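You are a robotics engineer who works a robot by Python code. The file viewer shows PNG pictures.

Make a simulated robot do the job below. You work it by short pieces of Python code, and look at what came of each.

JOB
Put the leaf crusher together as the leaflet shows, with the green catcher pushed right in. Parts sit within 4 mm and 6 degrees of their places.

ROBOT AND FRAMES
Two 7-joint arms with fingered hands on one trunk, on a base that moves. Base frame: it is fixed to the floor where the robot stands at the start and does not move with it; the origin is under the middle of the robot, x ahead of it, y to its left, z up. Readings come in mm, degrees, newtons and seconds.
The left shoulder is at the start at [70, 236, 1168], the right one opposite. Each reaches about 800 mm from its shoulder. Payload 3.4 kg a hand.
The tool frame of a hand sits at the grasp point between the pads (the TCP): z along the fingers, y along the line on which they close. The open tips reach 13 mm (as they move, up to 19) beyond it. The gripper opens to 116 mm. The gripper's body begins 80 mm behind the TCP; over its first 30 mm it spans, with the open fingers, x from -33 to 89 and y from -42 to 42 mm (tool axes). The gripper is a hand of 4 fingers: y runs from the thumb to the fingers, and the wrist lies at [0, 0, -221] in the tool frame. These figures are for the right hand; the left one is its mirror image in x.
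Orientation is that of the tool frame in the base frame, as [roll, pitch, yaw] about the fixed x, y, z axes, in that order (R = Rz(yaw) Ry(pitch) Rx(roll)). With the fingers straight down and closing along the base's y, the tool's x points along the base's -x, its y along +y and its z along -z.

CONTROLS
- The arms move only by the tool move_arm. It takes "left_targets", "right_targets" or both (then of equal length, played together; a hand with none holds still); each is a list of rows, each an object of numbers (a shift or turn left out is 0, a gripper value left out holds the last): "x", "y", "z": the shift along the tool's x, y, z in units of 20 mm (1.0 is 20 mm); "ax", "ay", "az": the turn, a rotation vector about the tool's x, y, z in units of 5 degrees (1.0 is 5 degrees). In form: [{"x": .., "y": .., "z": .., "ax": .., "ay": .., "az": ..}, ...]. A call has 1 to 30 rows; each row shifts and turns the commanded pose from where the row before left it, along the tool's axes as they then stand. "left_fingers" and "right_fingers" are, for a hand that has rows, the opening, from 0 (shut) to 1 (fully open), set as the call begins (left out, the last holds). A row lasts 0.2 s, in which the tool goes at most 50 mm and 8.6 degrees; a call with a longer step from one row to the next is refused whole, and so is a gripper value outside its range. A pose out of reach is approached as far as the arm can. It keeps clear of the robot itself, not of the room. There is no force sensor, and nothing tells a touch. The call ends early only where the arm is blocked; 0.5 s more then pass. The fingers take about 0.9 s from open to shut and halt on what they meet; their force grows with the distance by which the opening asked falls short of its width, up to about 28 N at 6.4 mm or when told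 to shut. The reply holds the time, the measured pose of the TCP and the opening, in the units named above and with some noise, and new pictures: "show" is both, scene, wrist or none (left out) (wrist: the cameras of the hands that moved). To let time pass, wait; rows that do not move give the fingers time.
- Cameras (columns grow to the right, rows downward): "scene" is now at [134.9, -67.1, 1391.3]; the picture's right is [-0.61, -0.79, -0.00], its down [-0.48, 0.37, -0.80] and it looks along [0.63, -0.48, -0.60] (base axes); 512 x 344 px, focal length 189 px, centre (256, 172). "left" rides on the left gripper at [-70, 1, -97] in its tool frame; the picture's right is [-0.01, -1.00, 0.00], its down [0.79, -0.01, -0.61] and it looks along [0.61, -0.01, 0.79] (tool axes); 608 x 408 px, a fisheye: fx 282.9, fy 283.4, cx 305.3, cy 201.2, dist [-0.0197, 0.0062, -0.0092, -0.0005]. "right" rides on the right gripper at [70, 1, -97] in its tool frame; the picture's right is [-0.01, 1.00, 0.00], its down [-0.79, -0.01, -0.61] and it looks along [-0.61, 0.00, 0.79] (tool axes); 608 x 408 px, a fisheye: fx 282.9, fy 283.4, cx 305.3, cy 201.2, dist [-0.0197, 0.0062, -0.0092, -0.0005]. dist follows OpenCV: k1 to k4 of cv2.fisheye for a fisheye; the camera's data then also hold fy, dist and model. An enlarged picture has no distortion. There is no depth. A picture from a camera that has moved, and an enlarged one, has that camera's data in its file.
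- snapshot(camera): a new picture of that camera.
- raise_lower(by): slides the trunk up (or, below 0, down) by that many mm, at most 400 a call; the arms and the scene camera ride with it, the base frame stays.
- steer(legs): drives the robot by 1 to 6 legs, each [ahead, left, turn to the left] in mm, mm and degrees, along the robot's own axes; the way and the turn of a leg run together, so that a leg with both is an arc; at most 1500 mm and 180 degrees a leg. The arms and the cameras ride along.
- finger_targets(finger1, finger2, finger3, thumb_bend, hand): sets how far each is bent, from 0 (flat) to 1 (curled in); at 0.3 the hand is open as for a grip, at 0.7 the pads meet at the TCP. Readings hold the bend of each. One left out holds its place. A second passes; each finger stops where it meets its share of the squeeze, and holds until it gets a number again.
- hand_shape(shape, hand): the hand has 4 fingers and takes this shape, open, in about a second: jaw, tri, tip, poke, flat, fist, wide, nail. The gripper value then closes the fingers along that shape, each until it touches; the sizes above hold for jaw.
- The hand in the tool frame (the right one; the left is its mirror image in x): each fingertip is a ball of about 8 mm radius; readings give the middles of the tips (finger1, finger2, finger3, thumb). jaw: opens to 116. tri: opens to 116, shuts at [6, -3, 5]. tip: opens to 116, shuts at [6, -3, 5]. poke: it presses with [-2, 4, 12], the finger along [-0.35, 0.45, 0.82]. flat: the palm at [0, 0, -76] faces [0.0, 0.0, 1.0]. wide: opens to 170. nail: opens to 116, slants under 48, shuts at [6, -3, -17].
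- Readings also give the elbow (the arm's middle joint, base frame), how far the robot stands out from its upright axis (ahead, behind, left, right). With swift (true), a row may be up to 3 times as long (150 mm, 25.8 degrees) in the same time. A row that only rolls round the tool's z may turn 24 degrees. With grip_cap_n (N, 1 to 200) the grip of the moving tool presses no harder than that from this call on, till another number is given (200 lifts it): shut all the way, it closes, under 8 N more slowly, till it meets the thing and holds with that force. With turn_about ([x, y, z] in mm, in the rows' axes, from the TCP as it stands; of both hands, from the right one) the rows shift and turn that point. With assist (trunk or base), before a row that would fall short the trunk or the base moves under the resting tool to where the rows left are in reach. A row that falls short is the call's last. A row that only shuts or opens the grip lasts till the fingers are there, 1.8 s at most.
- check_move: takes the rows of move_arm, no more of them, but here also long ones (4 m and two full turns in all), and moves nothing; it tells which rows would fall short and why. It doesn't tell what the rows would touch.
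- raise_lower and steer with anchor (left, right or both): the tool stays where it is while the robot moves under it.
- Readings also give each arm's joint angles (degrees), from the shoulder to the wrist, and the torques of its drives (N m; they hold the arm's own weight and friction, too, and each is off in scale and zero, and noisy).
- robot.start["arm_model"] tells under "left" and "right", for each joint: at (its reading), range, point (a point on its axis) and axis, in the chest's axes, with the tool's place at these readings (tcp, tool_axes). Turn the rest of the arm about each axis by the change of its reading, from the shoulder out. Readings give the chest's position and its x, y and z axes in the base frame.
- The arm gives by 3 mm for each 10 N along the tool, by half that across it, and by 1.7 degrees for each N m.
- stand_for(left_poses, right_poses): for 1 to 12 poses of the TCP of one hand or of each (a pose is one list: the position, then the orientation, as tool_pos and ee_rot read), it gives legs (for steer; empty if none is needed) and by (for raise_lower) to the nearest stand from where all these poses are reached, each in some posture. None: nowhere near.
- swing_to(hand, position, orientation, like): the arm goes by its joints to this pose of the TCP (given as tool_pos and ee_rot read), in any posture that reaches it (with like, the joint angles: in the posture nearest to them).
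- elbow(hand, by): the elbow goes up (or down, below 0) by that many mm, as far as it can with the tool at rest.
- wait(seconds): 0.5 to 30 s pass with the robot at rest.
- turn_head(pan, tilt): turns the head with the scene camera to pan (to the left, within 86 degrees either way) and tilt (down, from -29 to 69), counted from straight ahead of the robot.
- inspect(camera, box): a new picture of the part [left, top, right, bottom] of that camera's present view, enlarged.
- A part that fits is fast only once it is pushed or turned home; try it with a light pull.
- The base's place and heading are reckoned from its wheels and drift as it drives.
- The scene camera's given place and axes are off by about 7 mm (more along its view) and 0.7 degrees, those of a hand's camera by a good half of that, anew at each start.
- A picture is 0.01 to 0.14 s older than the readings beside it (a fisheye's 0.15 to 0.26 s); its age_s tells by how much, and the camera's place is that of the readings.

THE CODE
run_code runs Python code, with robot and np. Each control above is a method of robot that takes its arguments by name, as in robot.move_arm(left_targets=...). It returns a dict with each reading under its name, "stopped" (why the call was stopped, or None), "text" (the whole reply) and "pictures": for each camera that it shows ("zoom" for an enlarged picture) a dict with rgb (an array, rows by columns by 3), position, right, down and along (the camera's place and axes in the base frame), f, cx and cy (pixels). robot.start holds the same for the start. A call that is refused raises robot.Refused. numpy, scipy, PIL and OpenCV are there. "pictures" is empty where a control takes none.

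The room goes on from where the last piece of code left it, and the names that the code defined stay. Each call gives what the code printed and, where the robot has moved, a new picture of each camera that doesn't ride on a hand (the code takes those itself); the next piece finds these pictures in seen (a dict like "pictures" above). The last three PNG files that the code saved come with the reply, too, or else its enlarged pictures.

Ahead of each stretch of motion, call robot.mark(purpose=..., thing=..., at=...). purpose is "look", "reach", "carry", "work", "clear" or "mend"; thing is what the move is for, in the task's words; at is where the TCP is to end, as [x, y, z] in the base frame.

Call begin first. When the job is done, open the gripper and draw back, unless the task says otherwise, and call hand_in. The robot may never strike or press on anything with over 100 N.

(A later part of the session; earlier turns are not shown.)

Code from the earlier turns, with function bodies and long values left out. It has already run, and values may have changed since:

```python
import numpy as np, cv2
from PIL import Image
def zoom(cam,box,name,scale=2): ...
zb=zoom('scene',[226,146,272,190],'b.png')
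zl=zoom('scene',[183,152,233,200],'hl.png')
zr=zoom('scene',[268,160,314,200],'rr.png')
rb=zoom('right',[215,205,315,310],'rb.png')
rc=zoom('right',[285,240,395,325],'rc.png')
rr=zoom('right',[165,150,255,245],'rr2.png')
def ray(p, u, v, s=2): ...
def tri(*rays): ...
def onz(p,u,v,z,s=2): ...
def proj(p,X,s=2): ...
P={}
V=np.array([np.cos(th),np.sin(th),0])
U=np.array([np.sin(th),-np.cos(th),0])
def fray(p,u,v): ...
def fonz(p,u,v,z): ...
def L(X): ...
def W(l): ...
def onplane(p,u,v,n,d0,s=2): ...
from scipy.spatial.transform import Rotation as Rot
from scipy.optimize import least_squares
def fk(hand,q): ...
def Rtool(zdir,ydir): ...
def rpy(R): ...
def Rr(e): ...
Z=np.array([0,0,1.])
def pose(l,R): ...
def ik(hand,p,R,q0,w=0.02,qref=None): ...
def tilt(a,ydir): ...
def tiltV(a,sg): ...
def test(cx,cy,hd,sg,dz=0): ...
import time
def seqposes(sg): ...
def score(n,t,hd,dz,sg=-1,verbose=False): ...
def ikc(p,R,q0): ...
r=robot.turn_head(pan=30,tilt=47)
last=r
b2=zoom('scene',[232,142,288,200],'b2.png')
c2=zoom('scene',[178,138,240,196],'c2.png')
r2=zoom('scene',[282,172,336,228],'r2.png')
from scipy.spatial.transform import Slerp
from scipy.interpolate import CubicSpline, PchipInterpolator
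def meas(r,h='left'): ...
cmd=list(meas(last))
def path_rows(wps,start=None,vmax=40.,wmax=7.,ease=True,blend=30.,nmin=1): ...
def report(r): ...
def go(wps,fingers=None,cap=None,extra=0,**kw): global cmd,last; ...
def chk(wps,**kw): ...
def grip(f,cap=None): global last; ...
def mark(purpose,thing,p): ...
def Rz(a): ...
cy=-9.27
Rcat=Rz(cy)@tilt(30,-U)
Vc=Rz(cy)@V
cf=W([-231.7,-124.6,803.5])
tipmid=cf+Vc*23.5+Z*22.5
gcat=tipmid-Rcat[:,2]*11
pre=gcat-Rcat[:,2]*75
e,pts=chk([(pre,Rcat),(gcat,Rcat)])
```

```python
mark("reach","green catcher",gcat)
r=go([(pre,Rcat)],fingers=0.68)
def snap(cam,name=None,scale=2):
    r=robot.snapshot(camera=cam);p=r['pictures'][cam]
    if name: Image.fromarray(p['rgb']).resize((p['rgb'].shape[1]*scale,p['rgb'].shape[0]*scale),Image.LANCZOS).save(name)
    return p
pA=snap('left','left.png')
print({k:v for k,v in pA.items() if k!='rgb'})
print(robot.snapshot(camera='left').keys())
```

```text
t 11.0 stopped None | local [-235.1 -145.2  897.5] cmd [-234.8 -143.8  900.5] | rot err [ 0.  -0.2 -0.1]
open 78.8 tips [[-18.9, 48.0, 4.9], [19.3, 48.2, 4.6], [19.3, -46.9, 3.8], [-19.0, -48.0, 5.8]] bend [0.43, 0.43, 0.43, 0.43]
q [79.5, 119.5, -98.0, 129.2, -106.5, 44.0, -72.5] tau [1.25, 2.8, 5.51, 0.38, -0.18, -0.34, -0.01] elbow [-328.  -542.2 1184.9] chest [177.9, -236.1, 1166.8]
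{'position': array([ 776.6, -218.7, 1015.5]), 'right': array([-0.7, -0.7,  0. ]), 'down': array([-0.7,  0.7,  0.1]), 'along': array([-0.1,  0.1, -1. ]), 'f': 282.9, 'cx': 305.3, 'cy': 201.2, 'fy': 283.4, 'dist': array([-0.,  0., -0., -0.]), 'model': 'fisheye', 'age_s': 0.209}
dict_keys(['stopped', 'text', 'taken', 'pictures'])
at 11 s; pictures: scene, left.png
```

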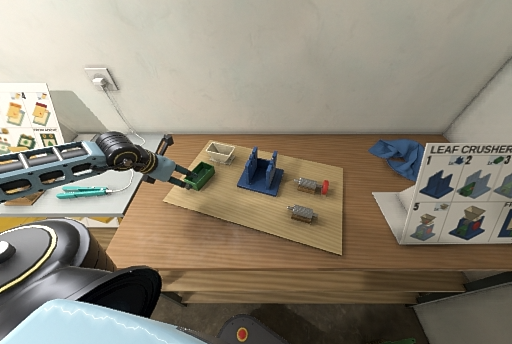

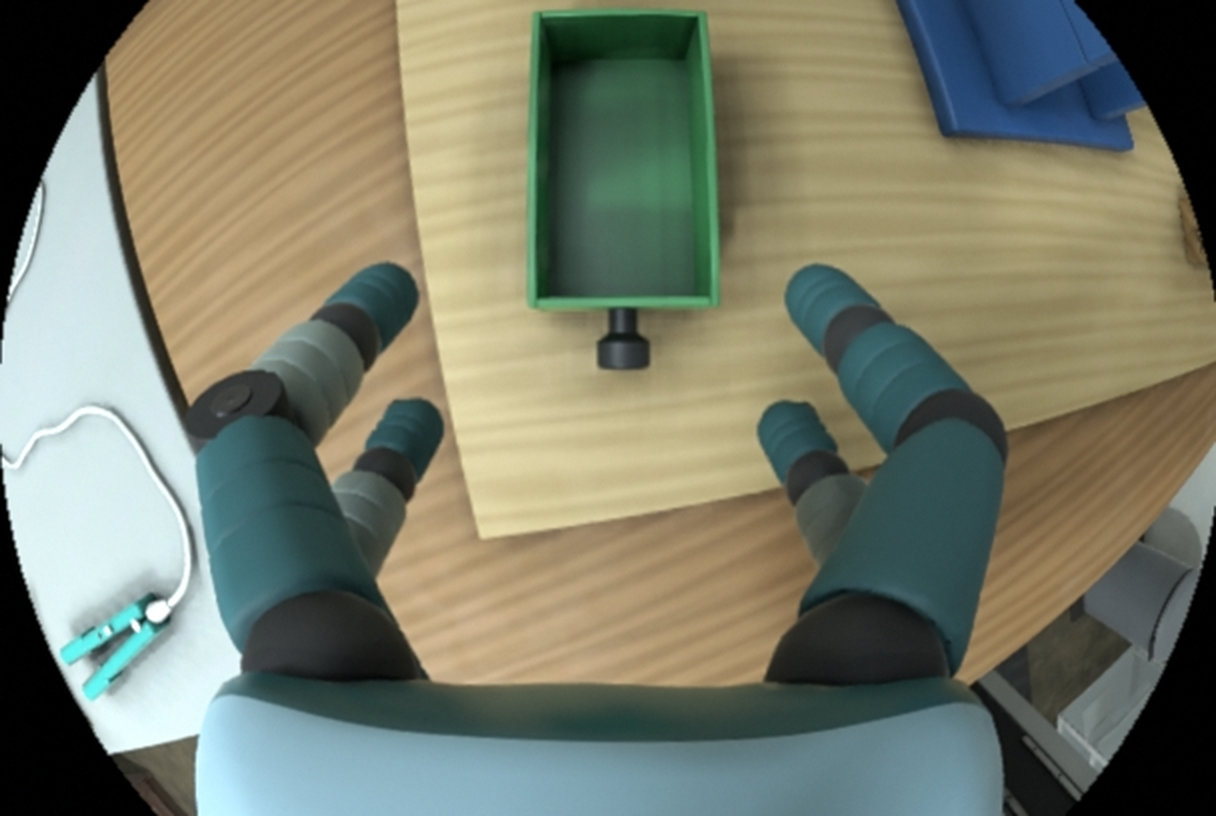

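```python
def fproj(p,X):
    d=np.array(X,float)-np.array(p['position']);x=d@p['right'];y=d@p['down'];z=d@p['along']
    rr_=np.hypot(x,y);t=np.arctan2(rr_,z);k=p['dist']
    td=t*(1+k[0]*t**2+k[1]*t**4+k[2]*t**6+k[3]*t**8)
    return np.array([p['cx']+p['f']*td*x/rr_,p['cy']+p['fy']*td*y/rr_])
pm,Rm=meas(last)
for t in last['left_fingertips']: print(t,(fproj(pA,pm+Rm@np.array(t))+.5)*2-.5)
print('cam in tool',Rm.T@(pA['position']-pm),(Rm.T@np.column_stack([pA['right'],pA['down'],pA['along']])).round(4).tolist())
print(robot.snapshot(camera='left')['taken'])
cA=zoom('left',[215,0,410,195],'cA.png')
print({k:v for k,v in cA.items() if k!='rgb'})
for k in ('cat FL top','cat FR top','cat BR top','cat BL top','knob end'): print(k,proj(cA,P[k]))
tA=zoom('left',[160,110,450,240],'tA.png')
print({k:v for k,v in tA.items() if k!='rgb'},tA['rgb'].shape)
for t in last['left_fingertips']: print(t,proj(tA,pm+Rm@np.array(t)))
c3=zoom('scene',[160,140,240,200],'c3.png')
```

```text
[-18.9, 48.0, 4.9] [388.5 293.3]
[19.3, 48.2, 4.6] [419.2 433.9]
[19.3, -46.9, 3.8] [805.3 438. ]
[-19.0, -48.0, 5.8] [842.6 294.8]
cam in tool [-68.1   2.1 -96.9] [[-0.0093, 0.7948, 0.6069], [-1.0, -0.0058, -0.0078], [-0.0027, -0.6069, 0.7948]]

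{'position': array([ 776.6, -218.7, 1015.5]), 'right': array([-0.7, -0.7,  0. ]), 'down': array([-0.7,  0.7,  0.1]), 'along': array([-0.1,  0.1, -1. ]), 'f': 666.7, 'cx': 279.0, 'cy': 622.4, 'age_s': 0.209}
cat FL top [337.4 987.9]
cat FR top [800.8 995.4]
cat BR top [819.6  75.5]
cat BL top [324.4  81.3]
knob end [ 572.4 1138.4]
{'position': array([ 776.6, -218.7, 1015.5]), 'right': array([-0.7, -0.7,  0. ]), 'down': array([-0.7,  0.7,  0.1]), 'along': array([-0.1,  0.1, -1. ]), 'f': 514.2, 'cx': 304.6, 'cy': 360.2, 'age_s': 0.209} (608, 608, 3)
[-18.9, 48.0, 4.9] [175.2 507.3]
[19.3, 48.2, 4.6] [245.7 779.5]
[19.3, -46.9, 3.8] [978.7 787.4]
[-19.0, -48.0, 5.8] [1063.5  509.3]
at 11 s; pictures: cA.png, tA.png, c3.png
```

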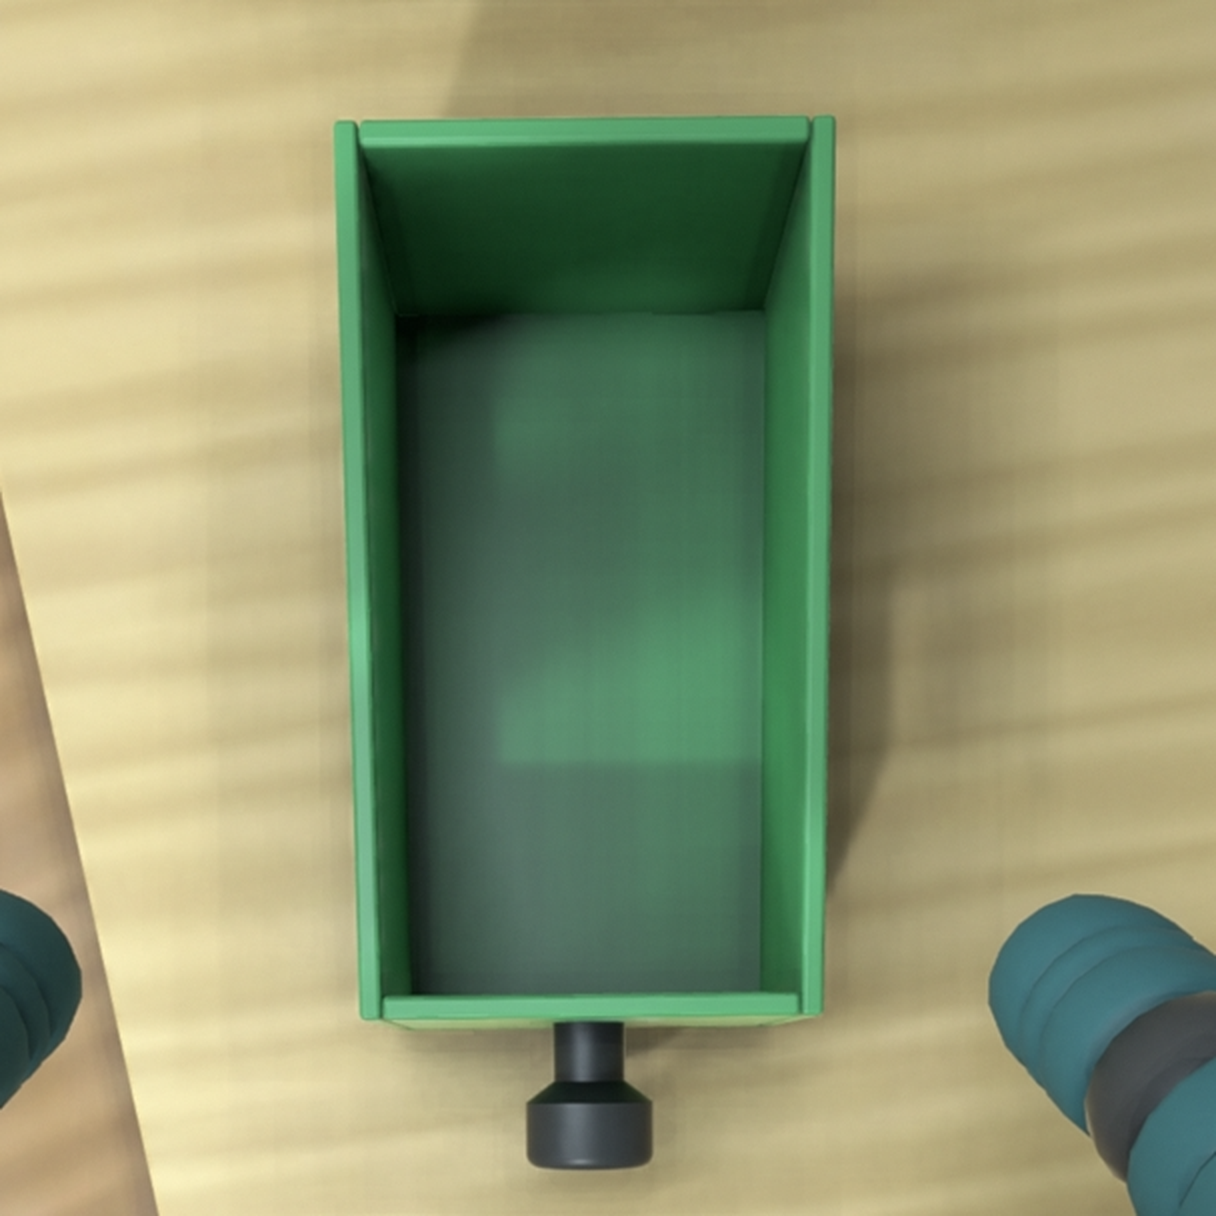

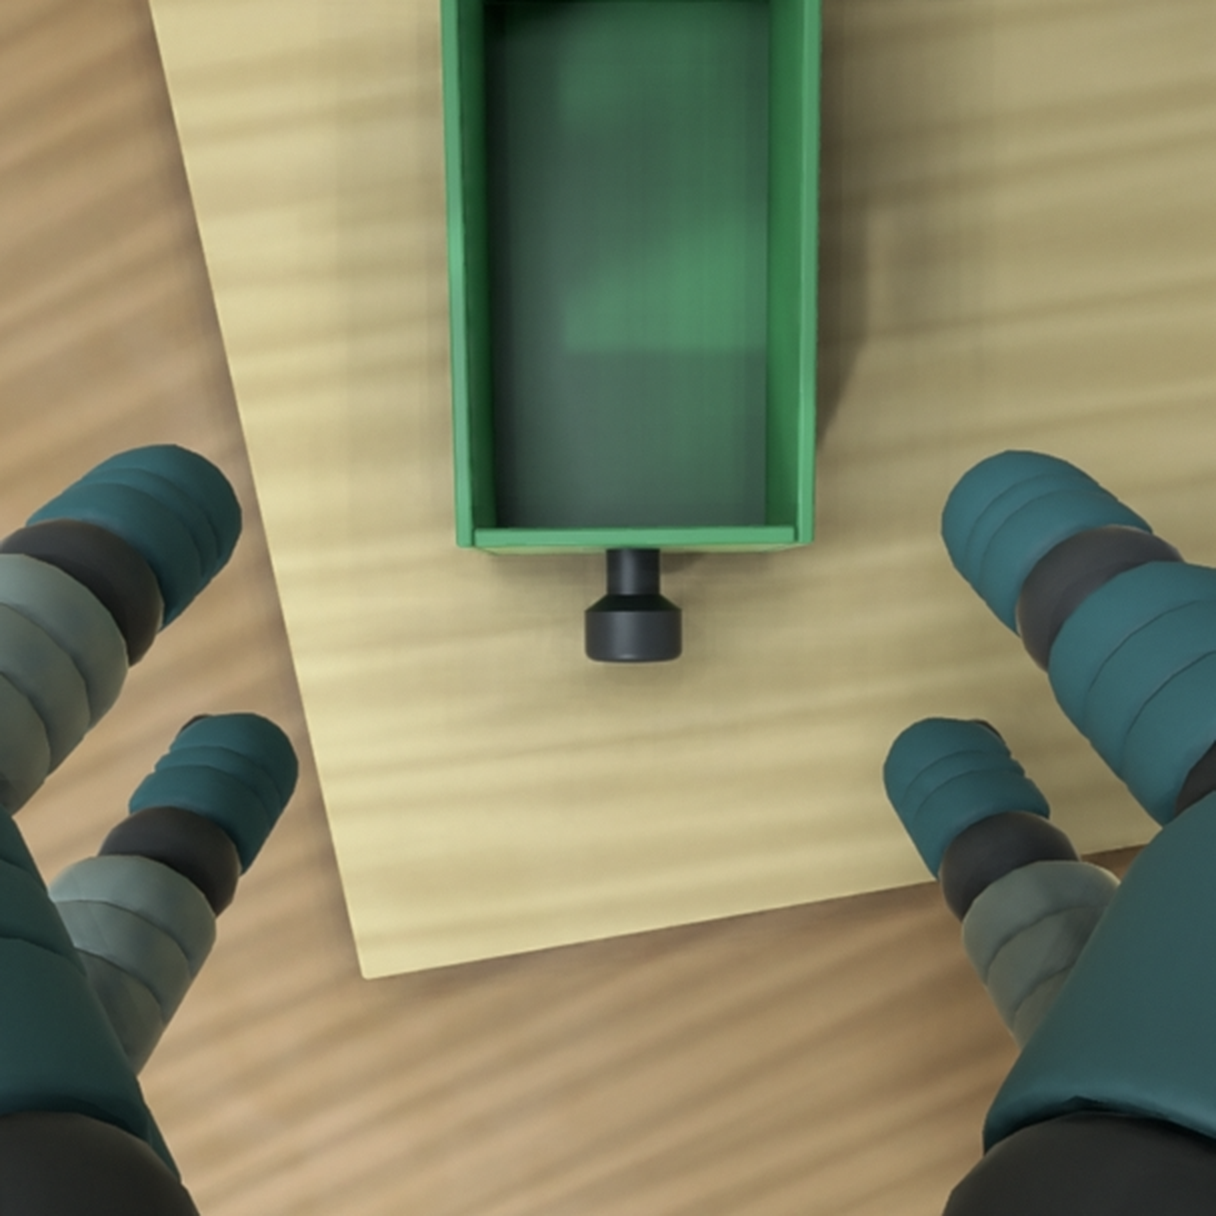

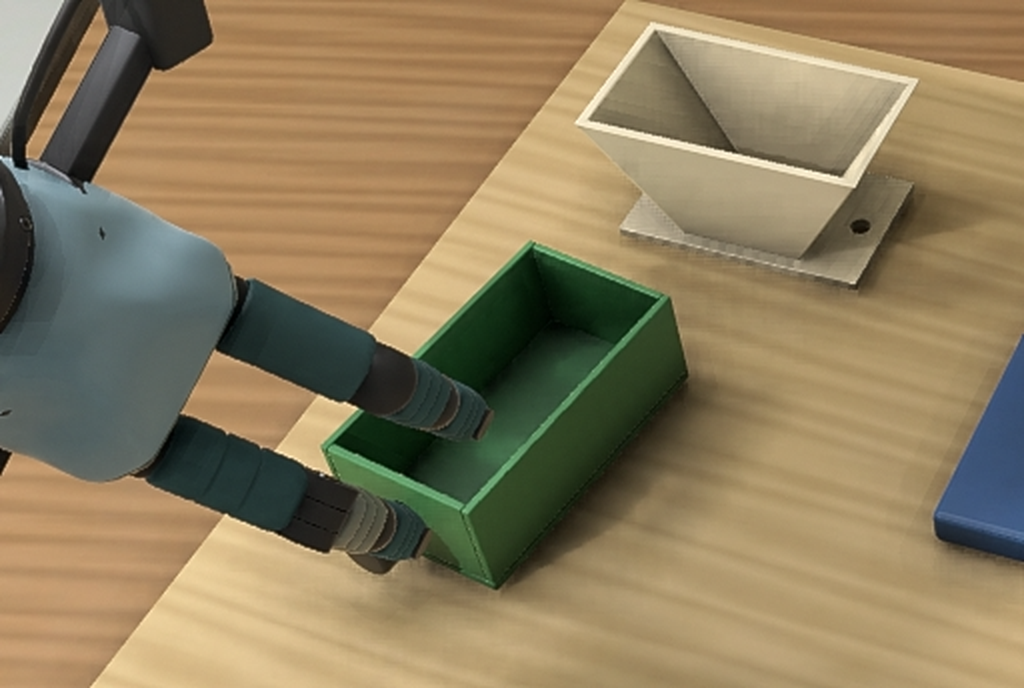

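```python
from scipy import ndimage as ndi
def Rcam(p):
    M=np.column_stack([p['right'],p['down'],p['along']]);u_,s_,v_=np.linalg.svd(M);return u_@v_
MOUNT_p=np.array([-70,1.3,-96.7]);MOUNT_R=Rm.T@Rcam(pA)
def edgepts(p,pts,half=5,s=2):
    """refine points (u,v,nx,ny) in scaled px to strongest colour edge along normal"""
    im=ndi.gaussian_filter(p['rgb'].astype(float),(0.6,0.6,0));out=[]
    for u,v,nx,ny in pts:
        t=np.arange(-half,half+.01,.25)
        x=(u+.5)/s-.5+t*nx;y=(v+.5)/s-.5+t*ny
        pr=np.stack([ndi.map_coordinates(im[...,c],[y,x],order=1) for c in range(3)],1)
        g=np.linalg.norm(np.gradient(pr,axis=0),axis=1);g=ndi.gaussian_filter1d(g,2);i=g.argmax()
        out.append(((x[i]+.5)*s-.5,(y[i]+.5)*s-.5))
    return np.array(out)
def tipfit(p,c,rad,a0,a1):
    A=np.radians(np.linspace(a0,a1,15))
    E=edgepts(p,[(c[0]+rad*np.cos(a),c[1]+rad*np.sin(a),np.cos(a),np.sin(a)) for a in A],half=7)
    D=np.array([ray(p,*e)[1] for e in E]);n=np.linalg.lstsq(D,np.ones(len(D)),rcond=None)[0]
    ang=np.arccos(1/np.linalg.norm(n));n/=np.linalg.norm(n)
    return proj(p,p['position']+n*100),np.degrees(ang),np.degrees(np.arccos(D@n)-ang).std()
for c,rad,a0,a1,t in [((172,514),70,-110,40,0),((240,772),58,-90,30,1),((942,776),58,150,270,2),((1014,521),70,140,290,3)]:
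    cc,ang,sd=tipfit(tA,c,rad,a0,a1);tp=np.array(last['left_fingertips'][t])
    print(cc,round(ang,2),round(sd,3),'radius',round(np.sin(np.radians(ang))*np.linalg.norm(tp-MOUNT_p),2))
```

```text
[167.  516.3] 3.5 0.033 radius 7.51
[236.8 769.8] 3.04 0.025 radius 7.59
[943.4 774.9] 3.1 0.028 radius 7.71
[1014.6  522.2] 3.57 0.027 radius 7.76
at 11 s; pictures: none, as the robot has not moved
```

```python
# parameters: name -> (value, sigma)
PR={}
def addp(**kw):
    for k,v in kw.items(): PR[k]=list(v)
for c,(st,sr) in dict(S=(6,.6),Rr=(4,.4),Lf=(4,.4)).items():
    for i in range(3): PR[f'{c}t{i}']=[0,st];PR[f'{c}r{i}']=[0,sr]
addp(ox=(0,4),oy=(0,4),oa=(0,.4),zm=(803,30))
addp(Fu=(0,30),Fv=(0,30),Fa=(0,5),pa=(75,10),pb=(64,10),pt=(13,5),wi=(31.5,5),wo=(43.5,5),wc=(52,5),h1=(79,10),h2=(114,10),s1=(11,3),s2=(22,3),hp=(126,10),bv=(46,5),bh=(62,10))
addp(Cu=(-223,30),Cv=(-73,30),Ca=(-9.3,5),cw=(29,5),cl=(53,5),ch=(41,5))
addp(Hu=(-195,30),Hv=(60,30),Ha=(0,5),hw=(54,5),hd=(30.5,5),hh=(55,5),hpw=(47.5,5),hpd=(29,5),hpt=(3.5,1.5),hho=(37.5,5))
addp(Au=(174,30),Av=(-113,30),Aa=(0,5),Bu=(173,30),Bv=(7,30),Ba=(0,5),rz=(33,10),al=(49,5),bl=(30,3))
def body(g,b,x,y,z):
    a=np.radians(g[b+'a']);return np.array([g[b+'u']+x*np.cos(a)-y*np.sin(a),g[b+'v']+x*np.sin(a)+y*np.cos(a),g['zm']+z])
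def ev(g,e):
    b,s=e.split(':');return W(body(g,b,*eval(s,{},g)))
OBS=[]  # (pic, camkey, stand, expr, u, v, sigma_px)
TOBS=[] # (pic, tool point, u, v, sigma)
VIEWP={}
def obs(p,cam,stand,d,sg=1.5,view=None):
    for e,(u,v) in d.items(): OBS.append((p,cam,stand,e,u,v,sg,view))
    if view and view+'0' not in PR:
        for i in range(3): PR[f'{view}{i}']=[0,.5];PR[f'{view}r{i}']=[0,.08]
def camfix(g,p,cam,stand=1,view=None):
    R=Rcam(p);pos=np.array(p['position'],float)
    pos=pos+R@np.array([g[f'{cam}t{i}'] for i in range(3)])
    R=R@Rot.from_rotvec(np.radians([g[f'{cam}r{i}'] for i in range(3)])).as_matrix()
    if view and view+'0' in g:
        pos=pos+np.array([g[f'{view}{i}'] for i in range(3)]);R=Rot.from_rotvec(np.radians([g[f'{view}r{i}'] for i in range(3)])).as_matrix()@R
    if stand==0:
        Q=Rz(g['oa']);pos=Q@pos+np.array([g['ox'],g['oy'],0]);R=Q@R
    q=dict(p);q.update(position=pos,right=R[:,0],down=R[:,1],along=R[:,2]);return q
def toolof(p):
    R=Rcam(p)@MOUNT_R.T;return np.array(p['position'])-R@MOUNT_p,R
def solve(verbose=True):
    global G,COV
    keys=list(PR);x0=np.array([PR[k][0] for k in keys],float);sg=np.array([PR[k][1] for k in keys],float)
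    comp={e:compile(e.split(':')[1],'e','eval') for _,_,_,e,*_ in OBS}
    def res(x):
        g=dict(zip(keys,x));out=[];cache={}
        for p,cam,stand,e,u,v,s,view in OBS:
            if id(p) not in cache: cache[id(p)]=camfix(g,p,cam,stand,view)
            X=W(body(g,e.split(':')[0],*eval(comp[e],{},g)))
            out+=list((proj(cache[id(p)],X)-[u,v])/s)
        for p,t,u,v,s in TOBS:
            tp,tR=toolof(p);out+=list((proj(camfix(g,p,'Lf'),tp+tR@np.array(t))-[u,v])/s)
        return np.r_[out,(x-x0)/sg]
    xs=np.array([G.get(k,PR[k][0]) for k in keys],float) if 'G' in globals() else x0
    s=least_squares(res,xs,loss='soft_l1',f_scale=2.,max_nfev=25)
    G=dict(zip(keys,s.x));COV=dict(zip(keys,np.sqrt(np.diag(np.linalg.inv(s.jac.T@s.jac)))))
    f=s.fun
    if verbose:
        for i,o in enumerate(OBS):
            if np.hypot(*f[2*i:2*i+2])>2.5: print('big',o[1],o[2],o[3],o[4:6],f[2*i:2*i+2]*o[6])
        n=2*len(OBS);print('tips',(f[n:n+2*len(TOBS)]).round(1))
        print('; '.join(f'{k} {G[k]:.2f}±{COV[k]:.2f}' for k in keys if not k.startswith('w_')))
PINL='F:-(wi+wo)/2,0,hp-1';PINR='F:(wi+wo)/2,0,hp-1'
obs(zb,'S',0,{PINL:(383,153),PINR:(640,153),'F:wo,-wc,h2':(661,290),'F:-wo,-wc,h2':(350,289),'F:wi,-wc,h2':(619,290),'F:-wi,-wc,h2':(391,289),'F:wo,wc,h2':(659,93),'F:-wo,wc,h2':(378,93),'F:wi,wc,h2':(622,93),'F:-wi,wc,h2':(415,93),
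  'F:-wo,-wc,pt':(371,559),'F:-wi,-wc,pt':(408,559),'F:wi,-wc,pt':(621,559),'F:wo,-wc,pt':(659,559),'F:-wo,-wc,h1':(358,387),'F:-wi,-wc,h1':(397,387),'F:wi,-wc,h1':(620,388),'F:wo,-wc,h1':(660,388),
  'F:-wi,-s2,h2':(396,228),'F:wo,-s2,h2':(660,229),'F:-wo,-s1,h2':(362,207),'F:wo,-s1,h2':(660,208)},2)
obs(zb,'S',0,{'F:-pa,-pb,pt':(257,588),'F:pa,-pb,pt':(769,590),'F:pa,pb,pt':(757,333),'F:-pa,pb,pt':(298,332),'F:-pa,-pb,0':(260,620),'F:pa,-pb,0':(767,622)},3)
obs(rb,'Rr',0,{PINL:(727,1024),PINR:(374,877),'F:wo,-wc,h2':(507,667),'F:wi,-wc,h2':(561,690),'F:-wo,-wc,h2':(915,852),'F:-wi,-wc,h2':(867,830),'F:wo,wc,h2':(223,952),'F:wi,wc,h2':(275,974),'F:-wo,wc,h2':(612,1109),'F:-wi,wc,h2':(564,1089),
  'F:wo,-wc,pt':(581,274),'F:wi,-wc,pt':(629,296),'F:-wi,-wc,pt':(890,433),'F:-wo,-wc,pt':(934,454),'F:wo,-wc,h1':(534,514),'F:wi,-wc,h1':(586,538),'F:-wi,-wc,h1':(875,677),'F:-wo,-wc,h1':(921,697),'F:wo,wc,h1':(265,797),'F:-wi,wc,h1':(588,936),
  'F:wo,-s2,h2':(420,753),'F:wi,-s2,h2':(473,776),'F:-wi,-s2,h2':(775,907),'F:-wo,-s2,h2':(824,928),'F:wo,-s1,h2':(387,786),'F:wi,-s1,h2':(441,809),'F:wo,s1,h2':(329,844),'F:wo,s2,h2':(298,876),'F:wi,s2,h2':(351,898),
  'F:-wi,-s1,h2':(740,936),'F:-wo,-s1,h2':(788,957),'F:-wi,s1,h2':(677,991),'F:-wi,s2,h2':(644,1019),'F:-wo,s2,h2':(692,1040),'F:-wi,wc,bh':(596,862),'F:-wi,bv,pt':(633,672)},2)
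obs(rb,'Rr',0,{'F:pa,-pb,pt':(478,155),'F:pa,-pb,0':(485,117),'F:-pa,-pb,pt':(1093,483),'F:-pa,-pb,0':(1091,440),'F:pa,pb,pt':(167,520)},3)
obs(b2,'S',1,{PINL:(403,144),PINR:(652,197),'F:-wo,-wc,h2':(326,288),'F:-wi,-wc,h2':(364,296),'F:wi,-wc,h2':(580,347),'F:wo,-wc,h2':(621,356),'F:-wo,wc,h2':(442,58),'F:-wi,wc,h2':(475,65),'F:wi,wc,h2':(677,107),'F:wo,wc,h2':(712,114),
  'F:-wo,-wc,pt':(341,507),'F:-wi,-wc,pt':(375,515),'F:wi,-wc,pt':(572,565),'F:wo,-wc,pt':(608,574),'F:-wo,-wc,h1':(332,371),'F:-wi,-wc,h1':(368,379),'F:wi,-wc,h1':(577,430),'F:wo,-wc,h1':(616,439),
  'F:-wo,-s2,h2':(360,219),'F:-wi,-s2,h2':(396,226),'F:wi,-s2,h2':(610,274),'F:wo,-s2,h2':(649,282),'F:-wo,-s1,h2':(374,191),'F:-wi,-s1,h2':(410,199),'F:wi,-s1,h2':(620,245),'F:wo,-s1,h2':(659,254),'F:-wo,s2,h2':(412,119),'F:-wi,s2,h2':(446,126),'F:wi,s2,h2':(652,170),'F:wo,s2,h2':(688,178),'F:-wi,wc,bh':(479,189)},2,view='w_b2')
obs(b2,'S',1,{'F:-pa,-pb,pt':(230,515),'F:pa,-pb,pt':(696,638),'F:pa,pb,pt':(791,332),'F:-pa,-pb,0':(233,540),'F:pa,-pb,0':(694,660)},3,view='w_b2')
obs(zl,'S',0,{'C:-cw,-cl,ch':(232,498),'C:cw,-cl,ch':(414,520),'C:cw,cl,ch':(543,310),'C:-cw,cl,ch':(375,291),'C:cw,-cl,0':(438,615),'C:-cw,-cl,0':(258,593),'C:cw,cl,0':(559,403),
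  'H:-hw,-hd,hh':(389,177),'H:hw,-hd,hh':(701,178),'H:hw,hd,hh':(725,82),'H:-hw,hd,hh':(428,81),'H:hho,0,hpt':(684,244),'H:hpw,-hpd,hpt':(701,293),'H:-hpw,-hpd,hpt':(433,291),'H:hpw,hpd,hpt':(723,203)},2)
obs(rc,'Rr',0,{'C:-cw,-cl,ch':(1009,514),'C:cw,-cl,ch':(866,399),'C:cw,cl,ch':(497,596),'C:-cw,cl,ch':(651,698),'C:cw,-cl,0':(830,260),'C:cw,cl,0':(485,460),
  'H:-hw,-hd,hh':(546,840),'H:hw,-hd,hh':(206,687),'H:hw,hd,hh':(60,801),'H:-hw,hd,hh':(395,942),'H:hho,0,hpt':(184,591),'H:hpw,-hpd,hpt':(221,519),'H:-hpw,-hpd,hpt':(506,658),'H:hpw,hpd,hpt':(91,629)},2)
obs(c3,'S',1,{'C:-cw,-cl,ch':(324,448),'C:cw,-cl,ch':(467,512),'C:cw,cl,ch':(669,296),'C:-cw,cl,ch':(532,241),'C:cw,-cl,0':(498,589),'C:cw,cl,0':(689,375),
  'H:-hw,-hd,hh':(576,123),'H:hw,-hd,hh':(853,187),'H:hw,hd,hh':(919,80),'H:-hw,hd,hh':(651,23),'H:hho,0,hpt':(860,227),'H:hpw,-hpd,hpt':(858,284),'H:-hpw,-hpd,hpt':(620,230),'H:hpw,hpd,hpt':(914,180)},2,view='w_c3')
obs(cA,'Lf',1,{'C:-cw,-cl,ch-.5':(359,1020),'C:cw,-cl,ch-.5':(823,1015),'C:cw,cl,ch-.5':(835,116),'C:-cw,cl,ch-.5':(335,121)},1.5,view='w_A')
obs(zr,'S',0,{'A:-al,0,rz':(270,483),'A:al,0,rz':(656,484),'B:-al,0,rz':(235,194)},2)
obs(rr,'Rr',0,{'A:-al,0,rz':(1014,618),'A:al,0,rz':(430,304),'B:-al,0,rz':(678,1058)},2.5)
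obs(r2,'S',1,{'A:-al,0,rz':(243,440),'A:al,0,rz':(616,539),'B:-al,0,rz':(326,105)},2,view='w_b2')
for t,c in [((-19,47.6,5),(167,516.3)),((19,47.6,5),(236.8,769.8)),((19,-47.6,5),(943.4,774.9)),((-19,-47.6,5),(1014.6,522.2))]: TOBS.append((tA,t,c[0],c[1],3))
t0=time.time();solve();print(time.time()-t0)
```

```text
big Rr 0 F:-wi,bv,pt (633, 672) [4.1 4.3]
big Rr 0 C:cw,-cl,ch (866, 399) [-5.6 -3.1]
tips [ 0.  -0.7  0.5  1.2  0.2  0.7 -0.5 -0.8]
St0 5.03±2.51; Sr0 -0.05±0.12; St1 -0.13±2.04; Sr1 -0.46±0.18; St2 5.87±3.19; Sr2 -0.03±0.14; Rrt0 1.19±2.23; Rrr0 -0.01±0.10; Rrt1 0.28±1.84; Rrr1 0.25±0.15; Rrt2 -1.34±2.46; Rrr2 -0.16±0.18; Lft0 2.76±0.70; Lfr0 0.16±0.31; Lft1 2.08±0.72; Lfr1 -0.07±0.27; Lft2 -3.87±0.47; Lfr2 0.02±0.18; ox 0.10±1.35; oy -3.16±1.61; oa 0.04±0.11; zm 809.98±1.66; Fu 0.31±1.38; Fv -3.72±1.37; Fa 0.89±0.21; pa 74.74±0.46; pb 64.99±0.53; pt 12.03±0.51; wi 31.82±0.20; wo 42.87±0.25; wc 51.73±0.35; h1 75.68±0.60; h2 110.41±0.71; s1 10.78±0.21; s2 22.47±0.21; hp 122.19±0.78; bv 46.25±1.08; bh 57.92±0.70; Cu -219.31±0.64; Cv -78.48±0.76; Ca -8.51±0.19; cw 29.16±0.20; cl 51.85±0.34; ch 39.36±0.44; Hu -192.37±1.00; Hv 52.60±1.58; Ha 1.00±0.28; hw 53.10±0.37; hd 29.59±0.31; hh 53.73±0.74; hpw 47.15±0.36; hpd 27.92±0.36; hpt 3.04±0.75; hho 37.21±0.50; Au 173.61±2.19; Av -112.95±1.71; Aa 1.29±0.36; Bu 171.55±2.24; Bv 6.93±4.63; Ba 0.00±4.95; rz 27.94±1.21; al 48.42±0.34; bl 30.00±3.00
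19.987608194351196
at 11 s; pictures: none, as the robot has not moved
```

```python
tp,tR=toolof(pA);print('tool from cam',L(tp),'read',L(pm))
cmd=[(tp+pm)/2,tR]
Rcat=Rz(G['Ca'])@tilt(30,-U)
tipmid=ev(G,'C:0,-cl+23.5,22')
gcat=tipmid-Rcat[:,2]*5
print(L(gcat))
mark("reach","green catcher",gcat)
r=go([(gcat,Rcat)],vmax=25)
pB=snap('left','left.png')
print(L(toolof(pB)[0]))
c4=zoom('scene',[165,150,225,205],'c4.png')
cB=zoom('left',[180,0,430,250],'cB.png')
q=camfix(G,cB,'Lf')
for e in ('C:-cw,-cl,ch','C:cw,-cl,ch','C:cw,cl,ch','C:-cw,cl,ch'): print(e,proj(q,ev(G,e)))
```

```text
tool from cam [-236.2 -146.8  896.7] read [-235.1 -145.2  897.5]
[-223.9 -109.   836.3]
t 12.4 stopped None | local [-222.4 -107.8  837.3] cmd [-223.9 -109.   836.3] | rot err [ 0.   0.1 -0.1]
open 78.8 tips [[-18.9, 48.0, 4.9], [19.3, 48.2, 4.6], [19.3, -46.9, 3.8], [-19.0, -48.0, 5.8]] bend [0.43, 0.43, 0.43, 0.43]
q [76.8, 105.7, -104.9, 119.8, -117.6, 36.7, -60.2] tau [2.53, 2.45, 5.43, 0.11, -0.19, -0.46, 0.01] elbow [-335.  -479.7 1170.4] chest [178.3, -236.4, 1166.8]
[-223.3 -110.1  837.8]
C:-cw,-cl,ch [ 324.5 1147.4]
C:cw,-cl,ch [ 842.  1148.3]
C:cw,cl,ch [875.  138.6]
C:-cw,cl,ch [291.  134.7]
at 12 s; pictures: scene, left.png, c4.png, cB.png
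```

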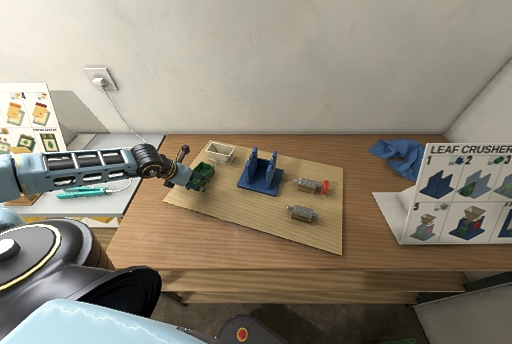

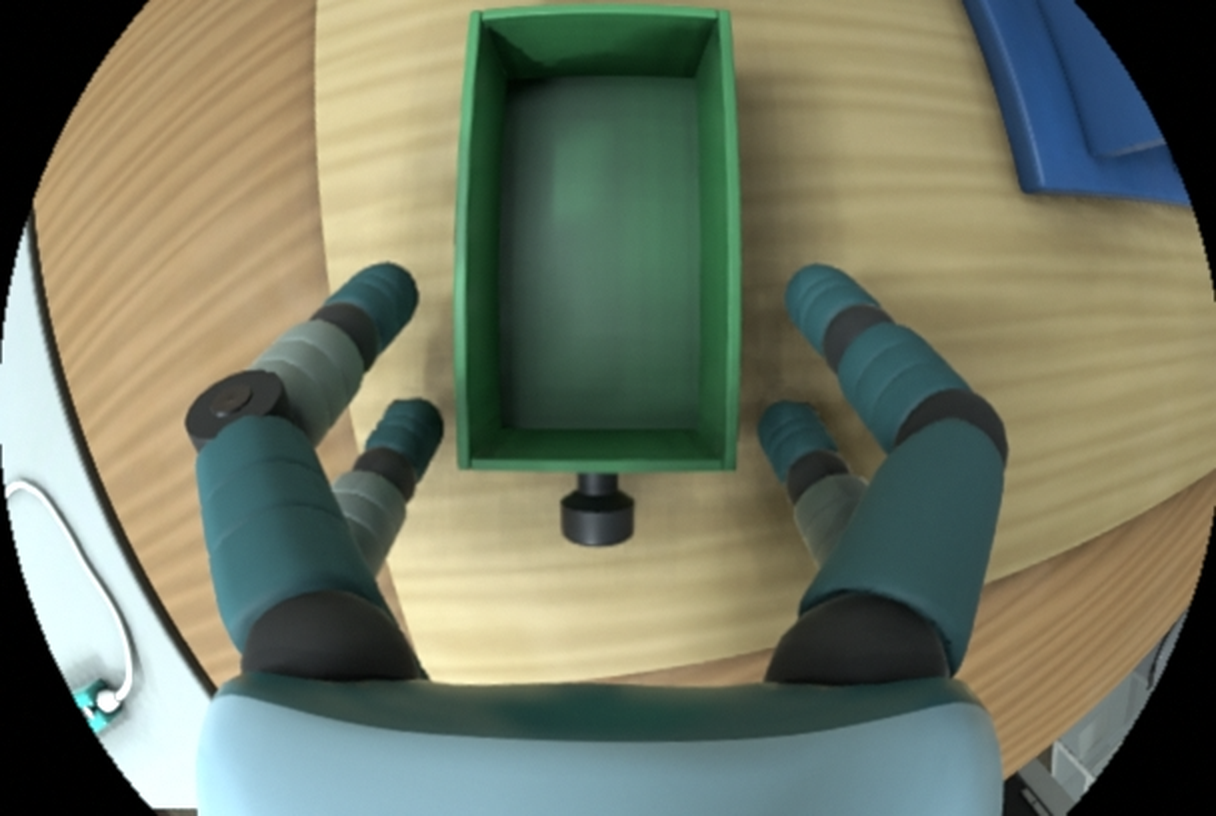

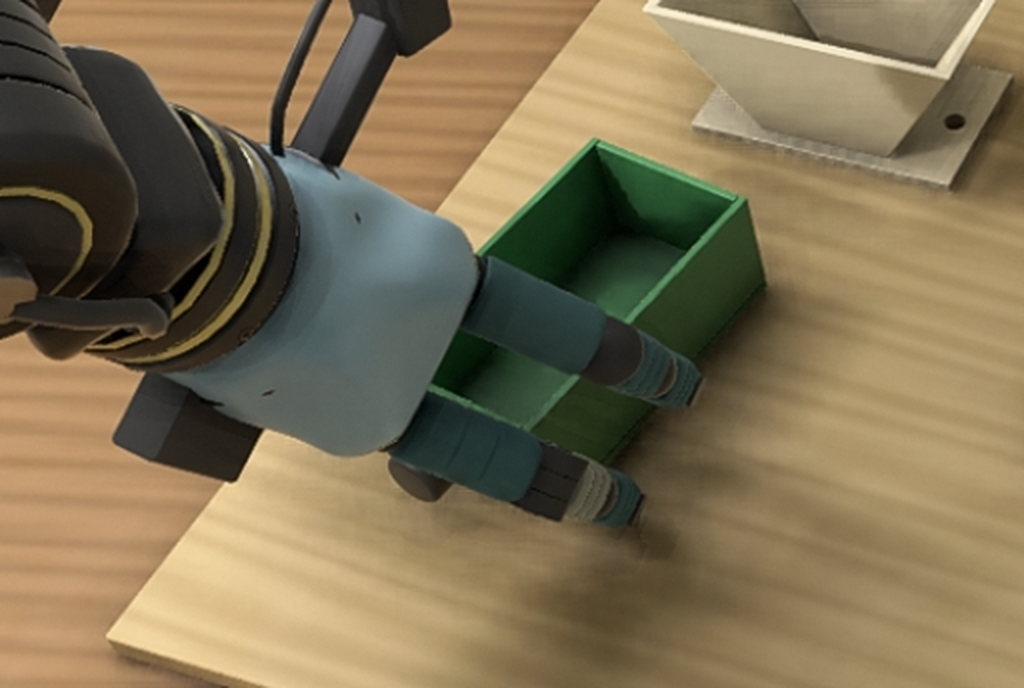

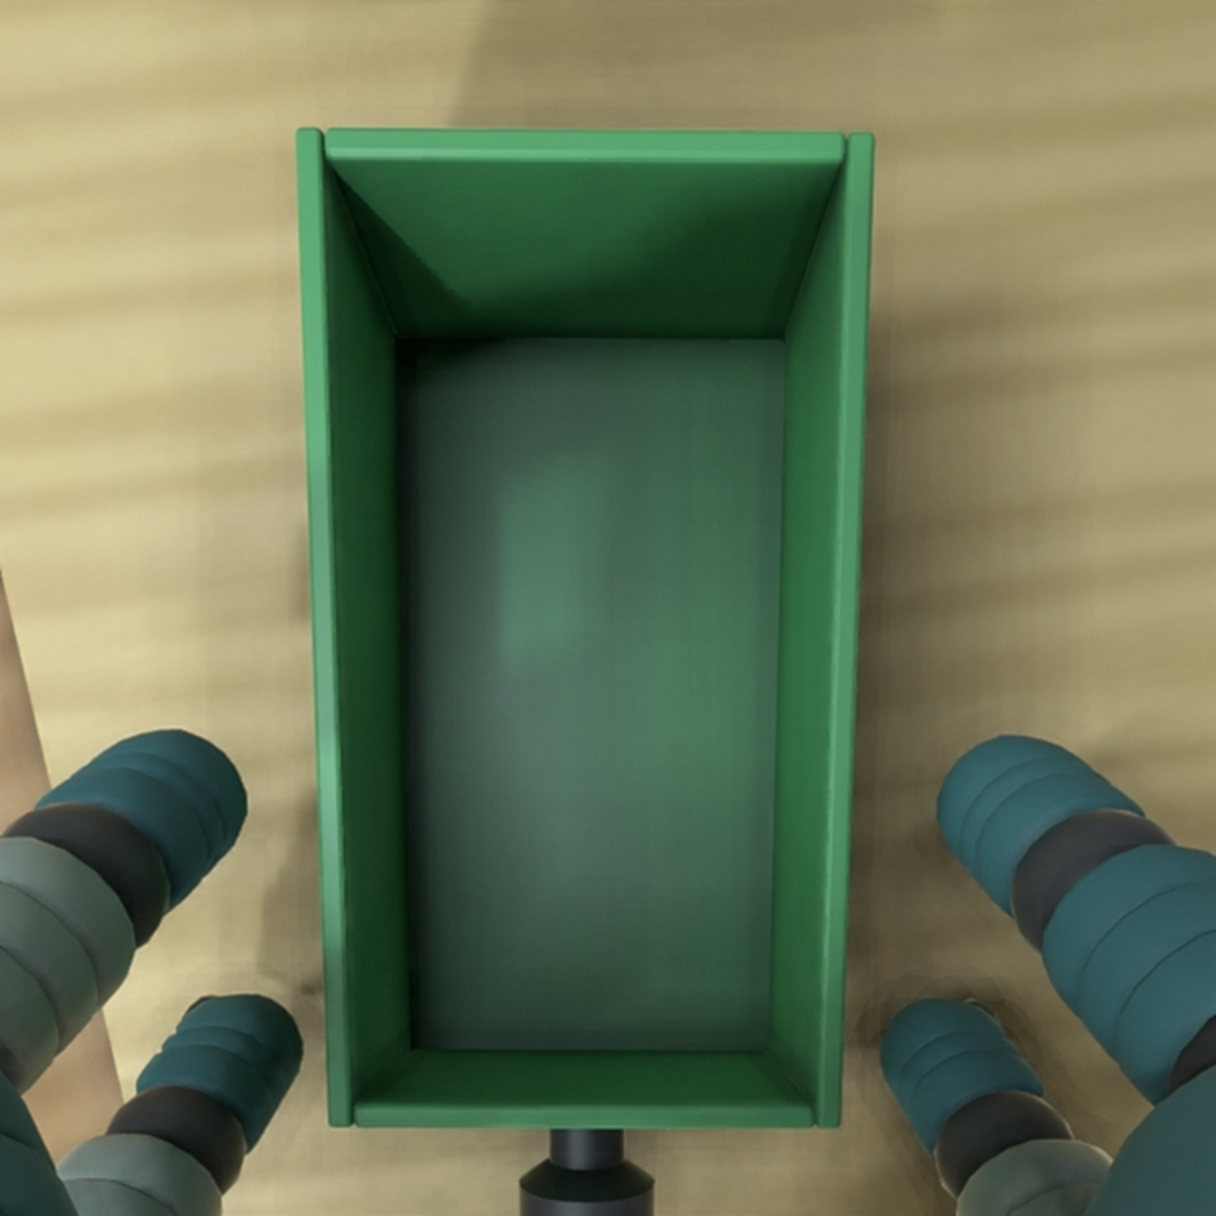

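```python
obs(cB,'Lf',1,{'C:-cw,-cl,ch-.5':(329,1126),'C:cw,-cl,ch-.5':(841,1128),'C:cw,cl,ch-.5':(875,133),'C:-cw,cl,ch-.5':(297,127)},1.5,view='w_B')
r=grip(0,cap=18)
cC=zoom('left',[180,0,430,250],'cC.png')
print(L(toolof(cC)[0]))
```

```text
t 14.0 stopped None | local [-222.6 -107.6  837.1] cmd [-223.9 -109.   836.3] | rot err [ 0.   0.1 -0.1]
open 52.9 tips [[-19.1, 36.5, 4.7], [18.7, 34.5, 4.9], [18.8, -33.8, 4.7], [-19.4, -33.0, 4.1]] bend [0.51, 0.51, 0.52, 0.52]
q [76.8, 105.6, -104.9, 119.8, -117.7, 36.7, -60.1] tau [3.27, 2.6, 6.0, 0.37, -0.17, -0.44, -0.01] elbow [-336.7 -476.2 1171.9] chest [178.4, -236.4, 1166.8]
[-223.4 -110.   837.6]
at 14 s; pictures: scene, cC.png
```

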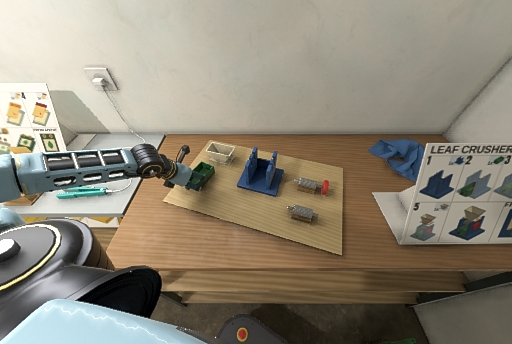

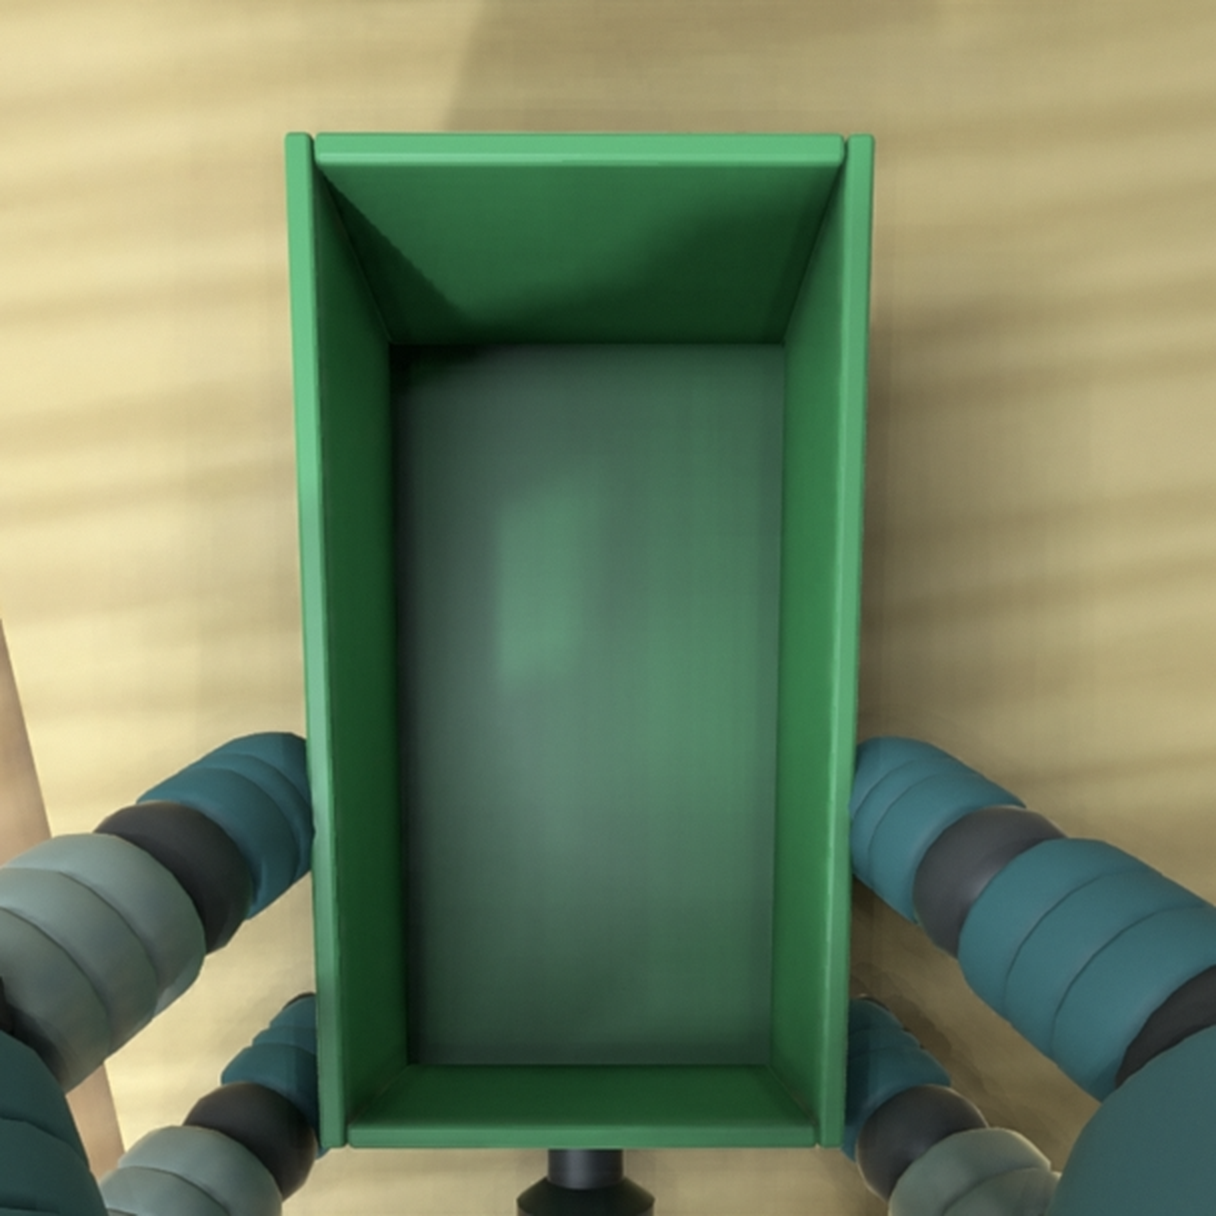

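```python
def pnp(p,pts,uv,R0,t0,cam='Lf',g=None):
    """pose (R,t in base) of a body from its points in picture(s)"""
    q=camfix(G,p,cam)
    def res(x):
        R=Rot.from_rotvec(x[3:]).as_matrix()@R0
        return np.concatenate([proj(q,t0+x[:3]+R@np.array(a))-b for a,b in zip(pts,uv)])
    s=least_squares(res,np.zeros(6),x_scale=[1,1,1,.01,.01,.01])
    return Rot.from_rotvec(s.x[3:]).as_matrix()@R0,t0+s.x[:3],s.fun
RL=np.column_stack([U,V,Z])
def bodypose(b): return Rz(G[b+'a'])@RL,ev(G,b+':0,0,0')
def show(R,t,nm=''): print(nm,'pos',L(t).round(2).tolist(),'rot(u,v,z)',np.degrees(Rot.from_matrix(RL.T@R).as_rotvec()).round(2).tolist())
cw,cl,ch=G['cw'],G['cl'],G['ch']
CP=[(-cw,-cl,ch-.5),(cw,-cl,ch-.5),(cw,cl,ch-.5),(-cw,cl,ch-.5),(-cw+3,cl-3,3),(cw-3,cl-3,3),(-cw+3,-cl+3,3),(cw-3,-cl+3,3)]
R0,t0=bodypose('C')
R1,t1,f=pnp(cB,CP,[(329,1126),(841,1128),(875,133),(297,127),(397,337),(785,338),(412,1049),(770,1051)],R0,t0);show(R1,t1,'before');print(f)
R2,t2,f=pnp(cC,CP,[(321,1148),(845,1148),(875,134),(285,132),(389,344),(785,344),(408,1064),(770,1065)],R0,t0);show(R2,t2,'gripped');print(f)
tp,tR=toolof(cC)
inR,inT=tR.T@R2,tR.T@(t2-tp)
def toolfor(Rb,tb):
    R=Rb@inR.T;return tb-R@inT,R
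cmd=[tp,tR]
RF,tF=bodypose('F')
via0=toolfor(R2,t2+Z*16-V*4)
via=toolfor(Rz(-3.5)@RL,W([-135,-120,836]))
preC=toolfor(RF,ev(G,'F:0,-wc-cl-16,pt+6'))
print(L(preC[0]))
e,pts=chk([via0,via,preC],vmax=32);print(np.array(pts))
```

```text
before pos [-218.77, -76.58, 808.91] rot(u,v,z) [0.44, -0.07, -8.56]
[ 1.5  2.3 -0.9  1.8  0.3 -3.9 -0.1 -2.2  2.3  3.1 -1.8  4.6  2.8 -2.1
 -4.3 -2.9]
gripped pos [-219.53, -78.24, 811.09] rot(u,v,z) [0.3, -0.09, -8.35]
[ 2.2  2.1 -2.   1.9  0.  -3.3 -0.1 -2.9  3.4  3.  -3.1  3.8  2.7 -1.2
 -3.2 -2.2]
[   3.4 -155.1  854.6]
10 rows every row is in reach
left fingertips at the last pose, as now bent (base frame): [[650.0, -377.0, 863.0], [624.0, -358.0, 843.0], [581.0, -413.0, 844.0], [608.0, -432.0, 863.0]]
[[-223.4 -113.2  852.3]
 [-214.7 -123.1  857.7]
 [-184.7 -138.6  861.1]
 [-148.5 -150.2  862.5]
 [-118.5 -152.7  862.6]
 [ -89.  -153.7  862. ]
 [ -58.8 -154.5  860.7]
 [ -28.  -155.   858.4]
 [  -6.1 -155.1  855.9]
 [   3.4 -155.1  854.6]]
at 14 s; pictures: scene
```

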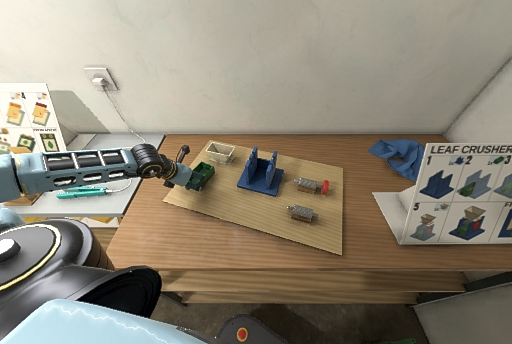

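```python
mark("carry","green catcher",toolfor(RF,ev(G,'F:0,-wc-cl+54,pt'))[0])
r=go([via0,via,preC],vmax=32)
pD=snap('left','left.png')
print(L(toolof(pD)[0]))
cD=zoom('left',[170,0,430,260],'cD.png')
s5=zoom('scene',[215,140,295,215],'s5.png')
```

```text
t 16.6 stopped None | local [   5.6 -152.1  857.3] cmd [   3.4 -155.1  854.6] | rot err [-0.1  0.4  0. ]
open 52.8 tips [[-19.1, 36.5, 4.7], [18.7, 34.5, 4.9], [18.8, -33.8, 4.7], [-19.4, -33.0, 4.1]] bend [0.51, 0.51, 0.52, 0.52]
q [80.5, 68.6, -108.0, 139.3, -144.0, 75.8, 4.1] tau [7.53, 1.12, 5.01, 1.23, -0.51, 0.04, 0.03] elbow [-275.8 -318.  1138.4] chest [177.5, -236.1, 1168.1]
[   5.7 -154.1  858.2]
at 17 s; pictures: scene, left.png, cD.png, s5.png
```

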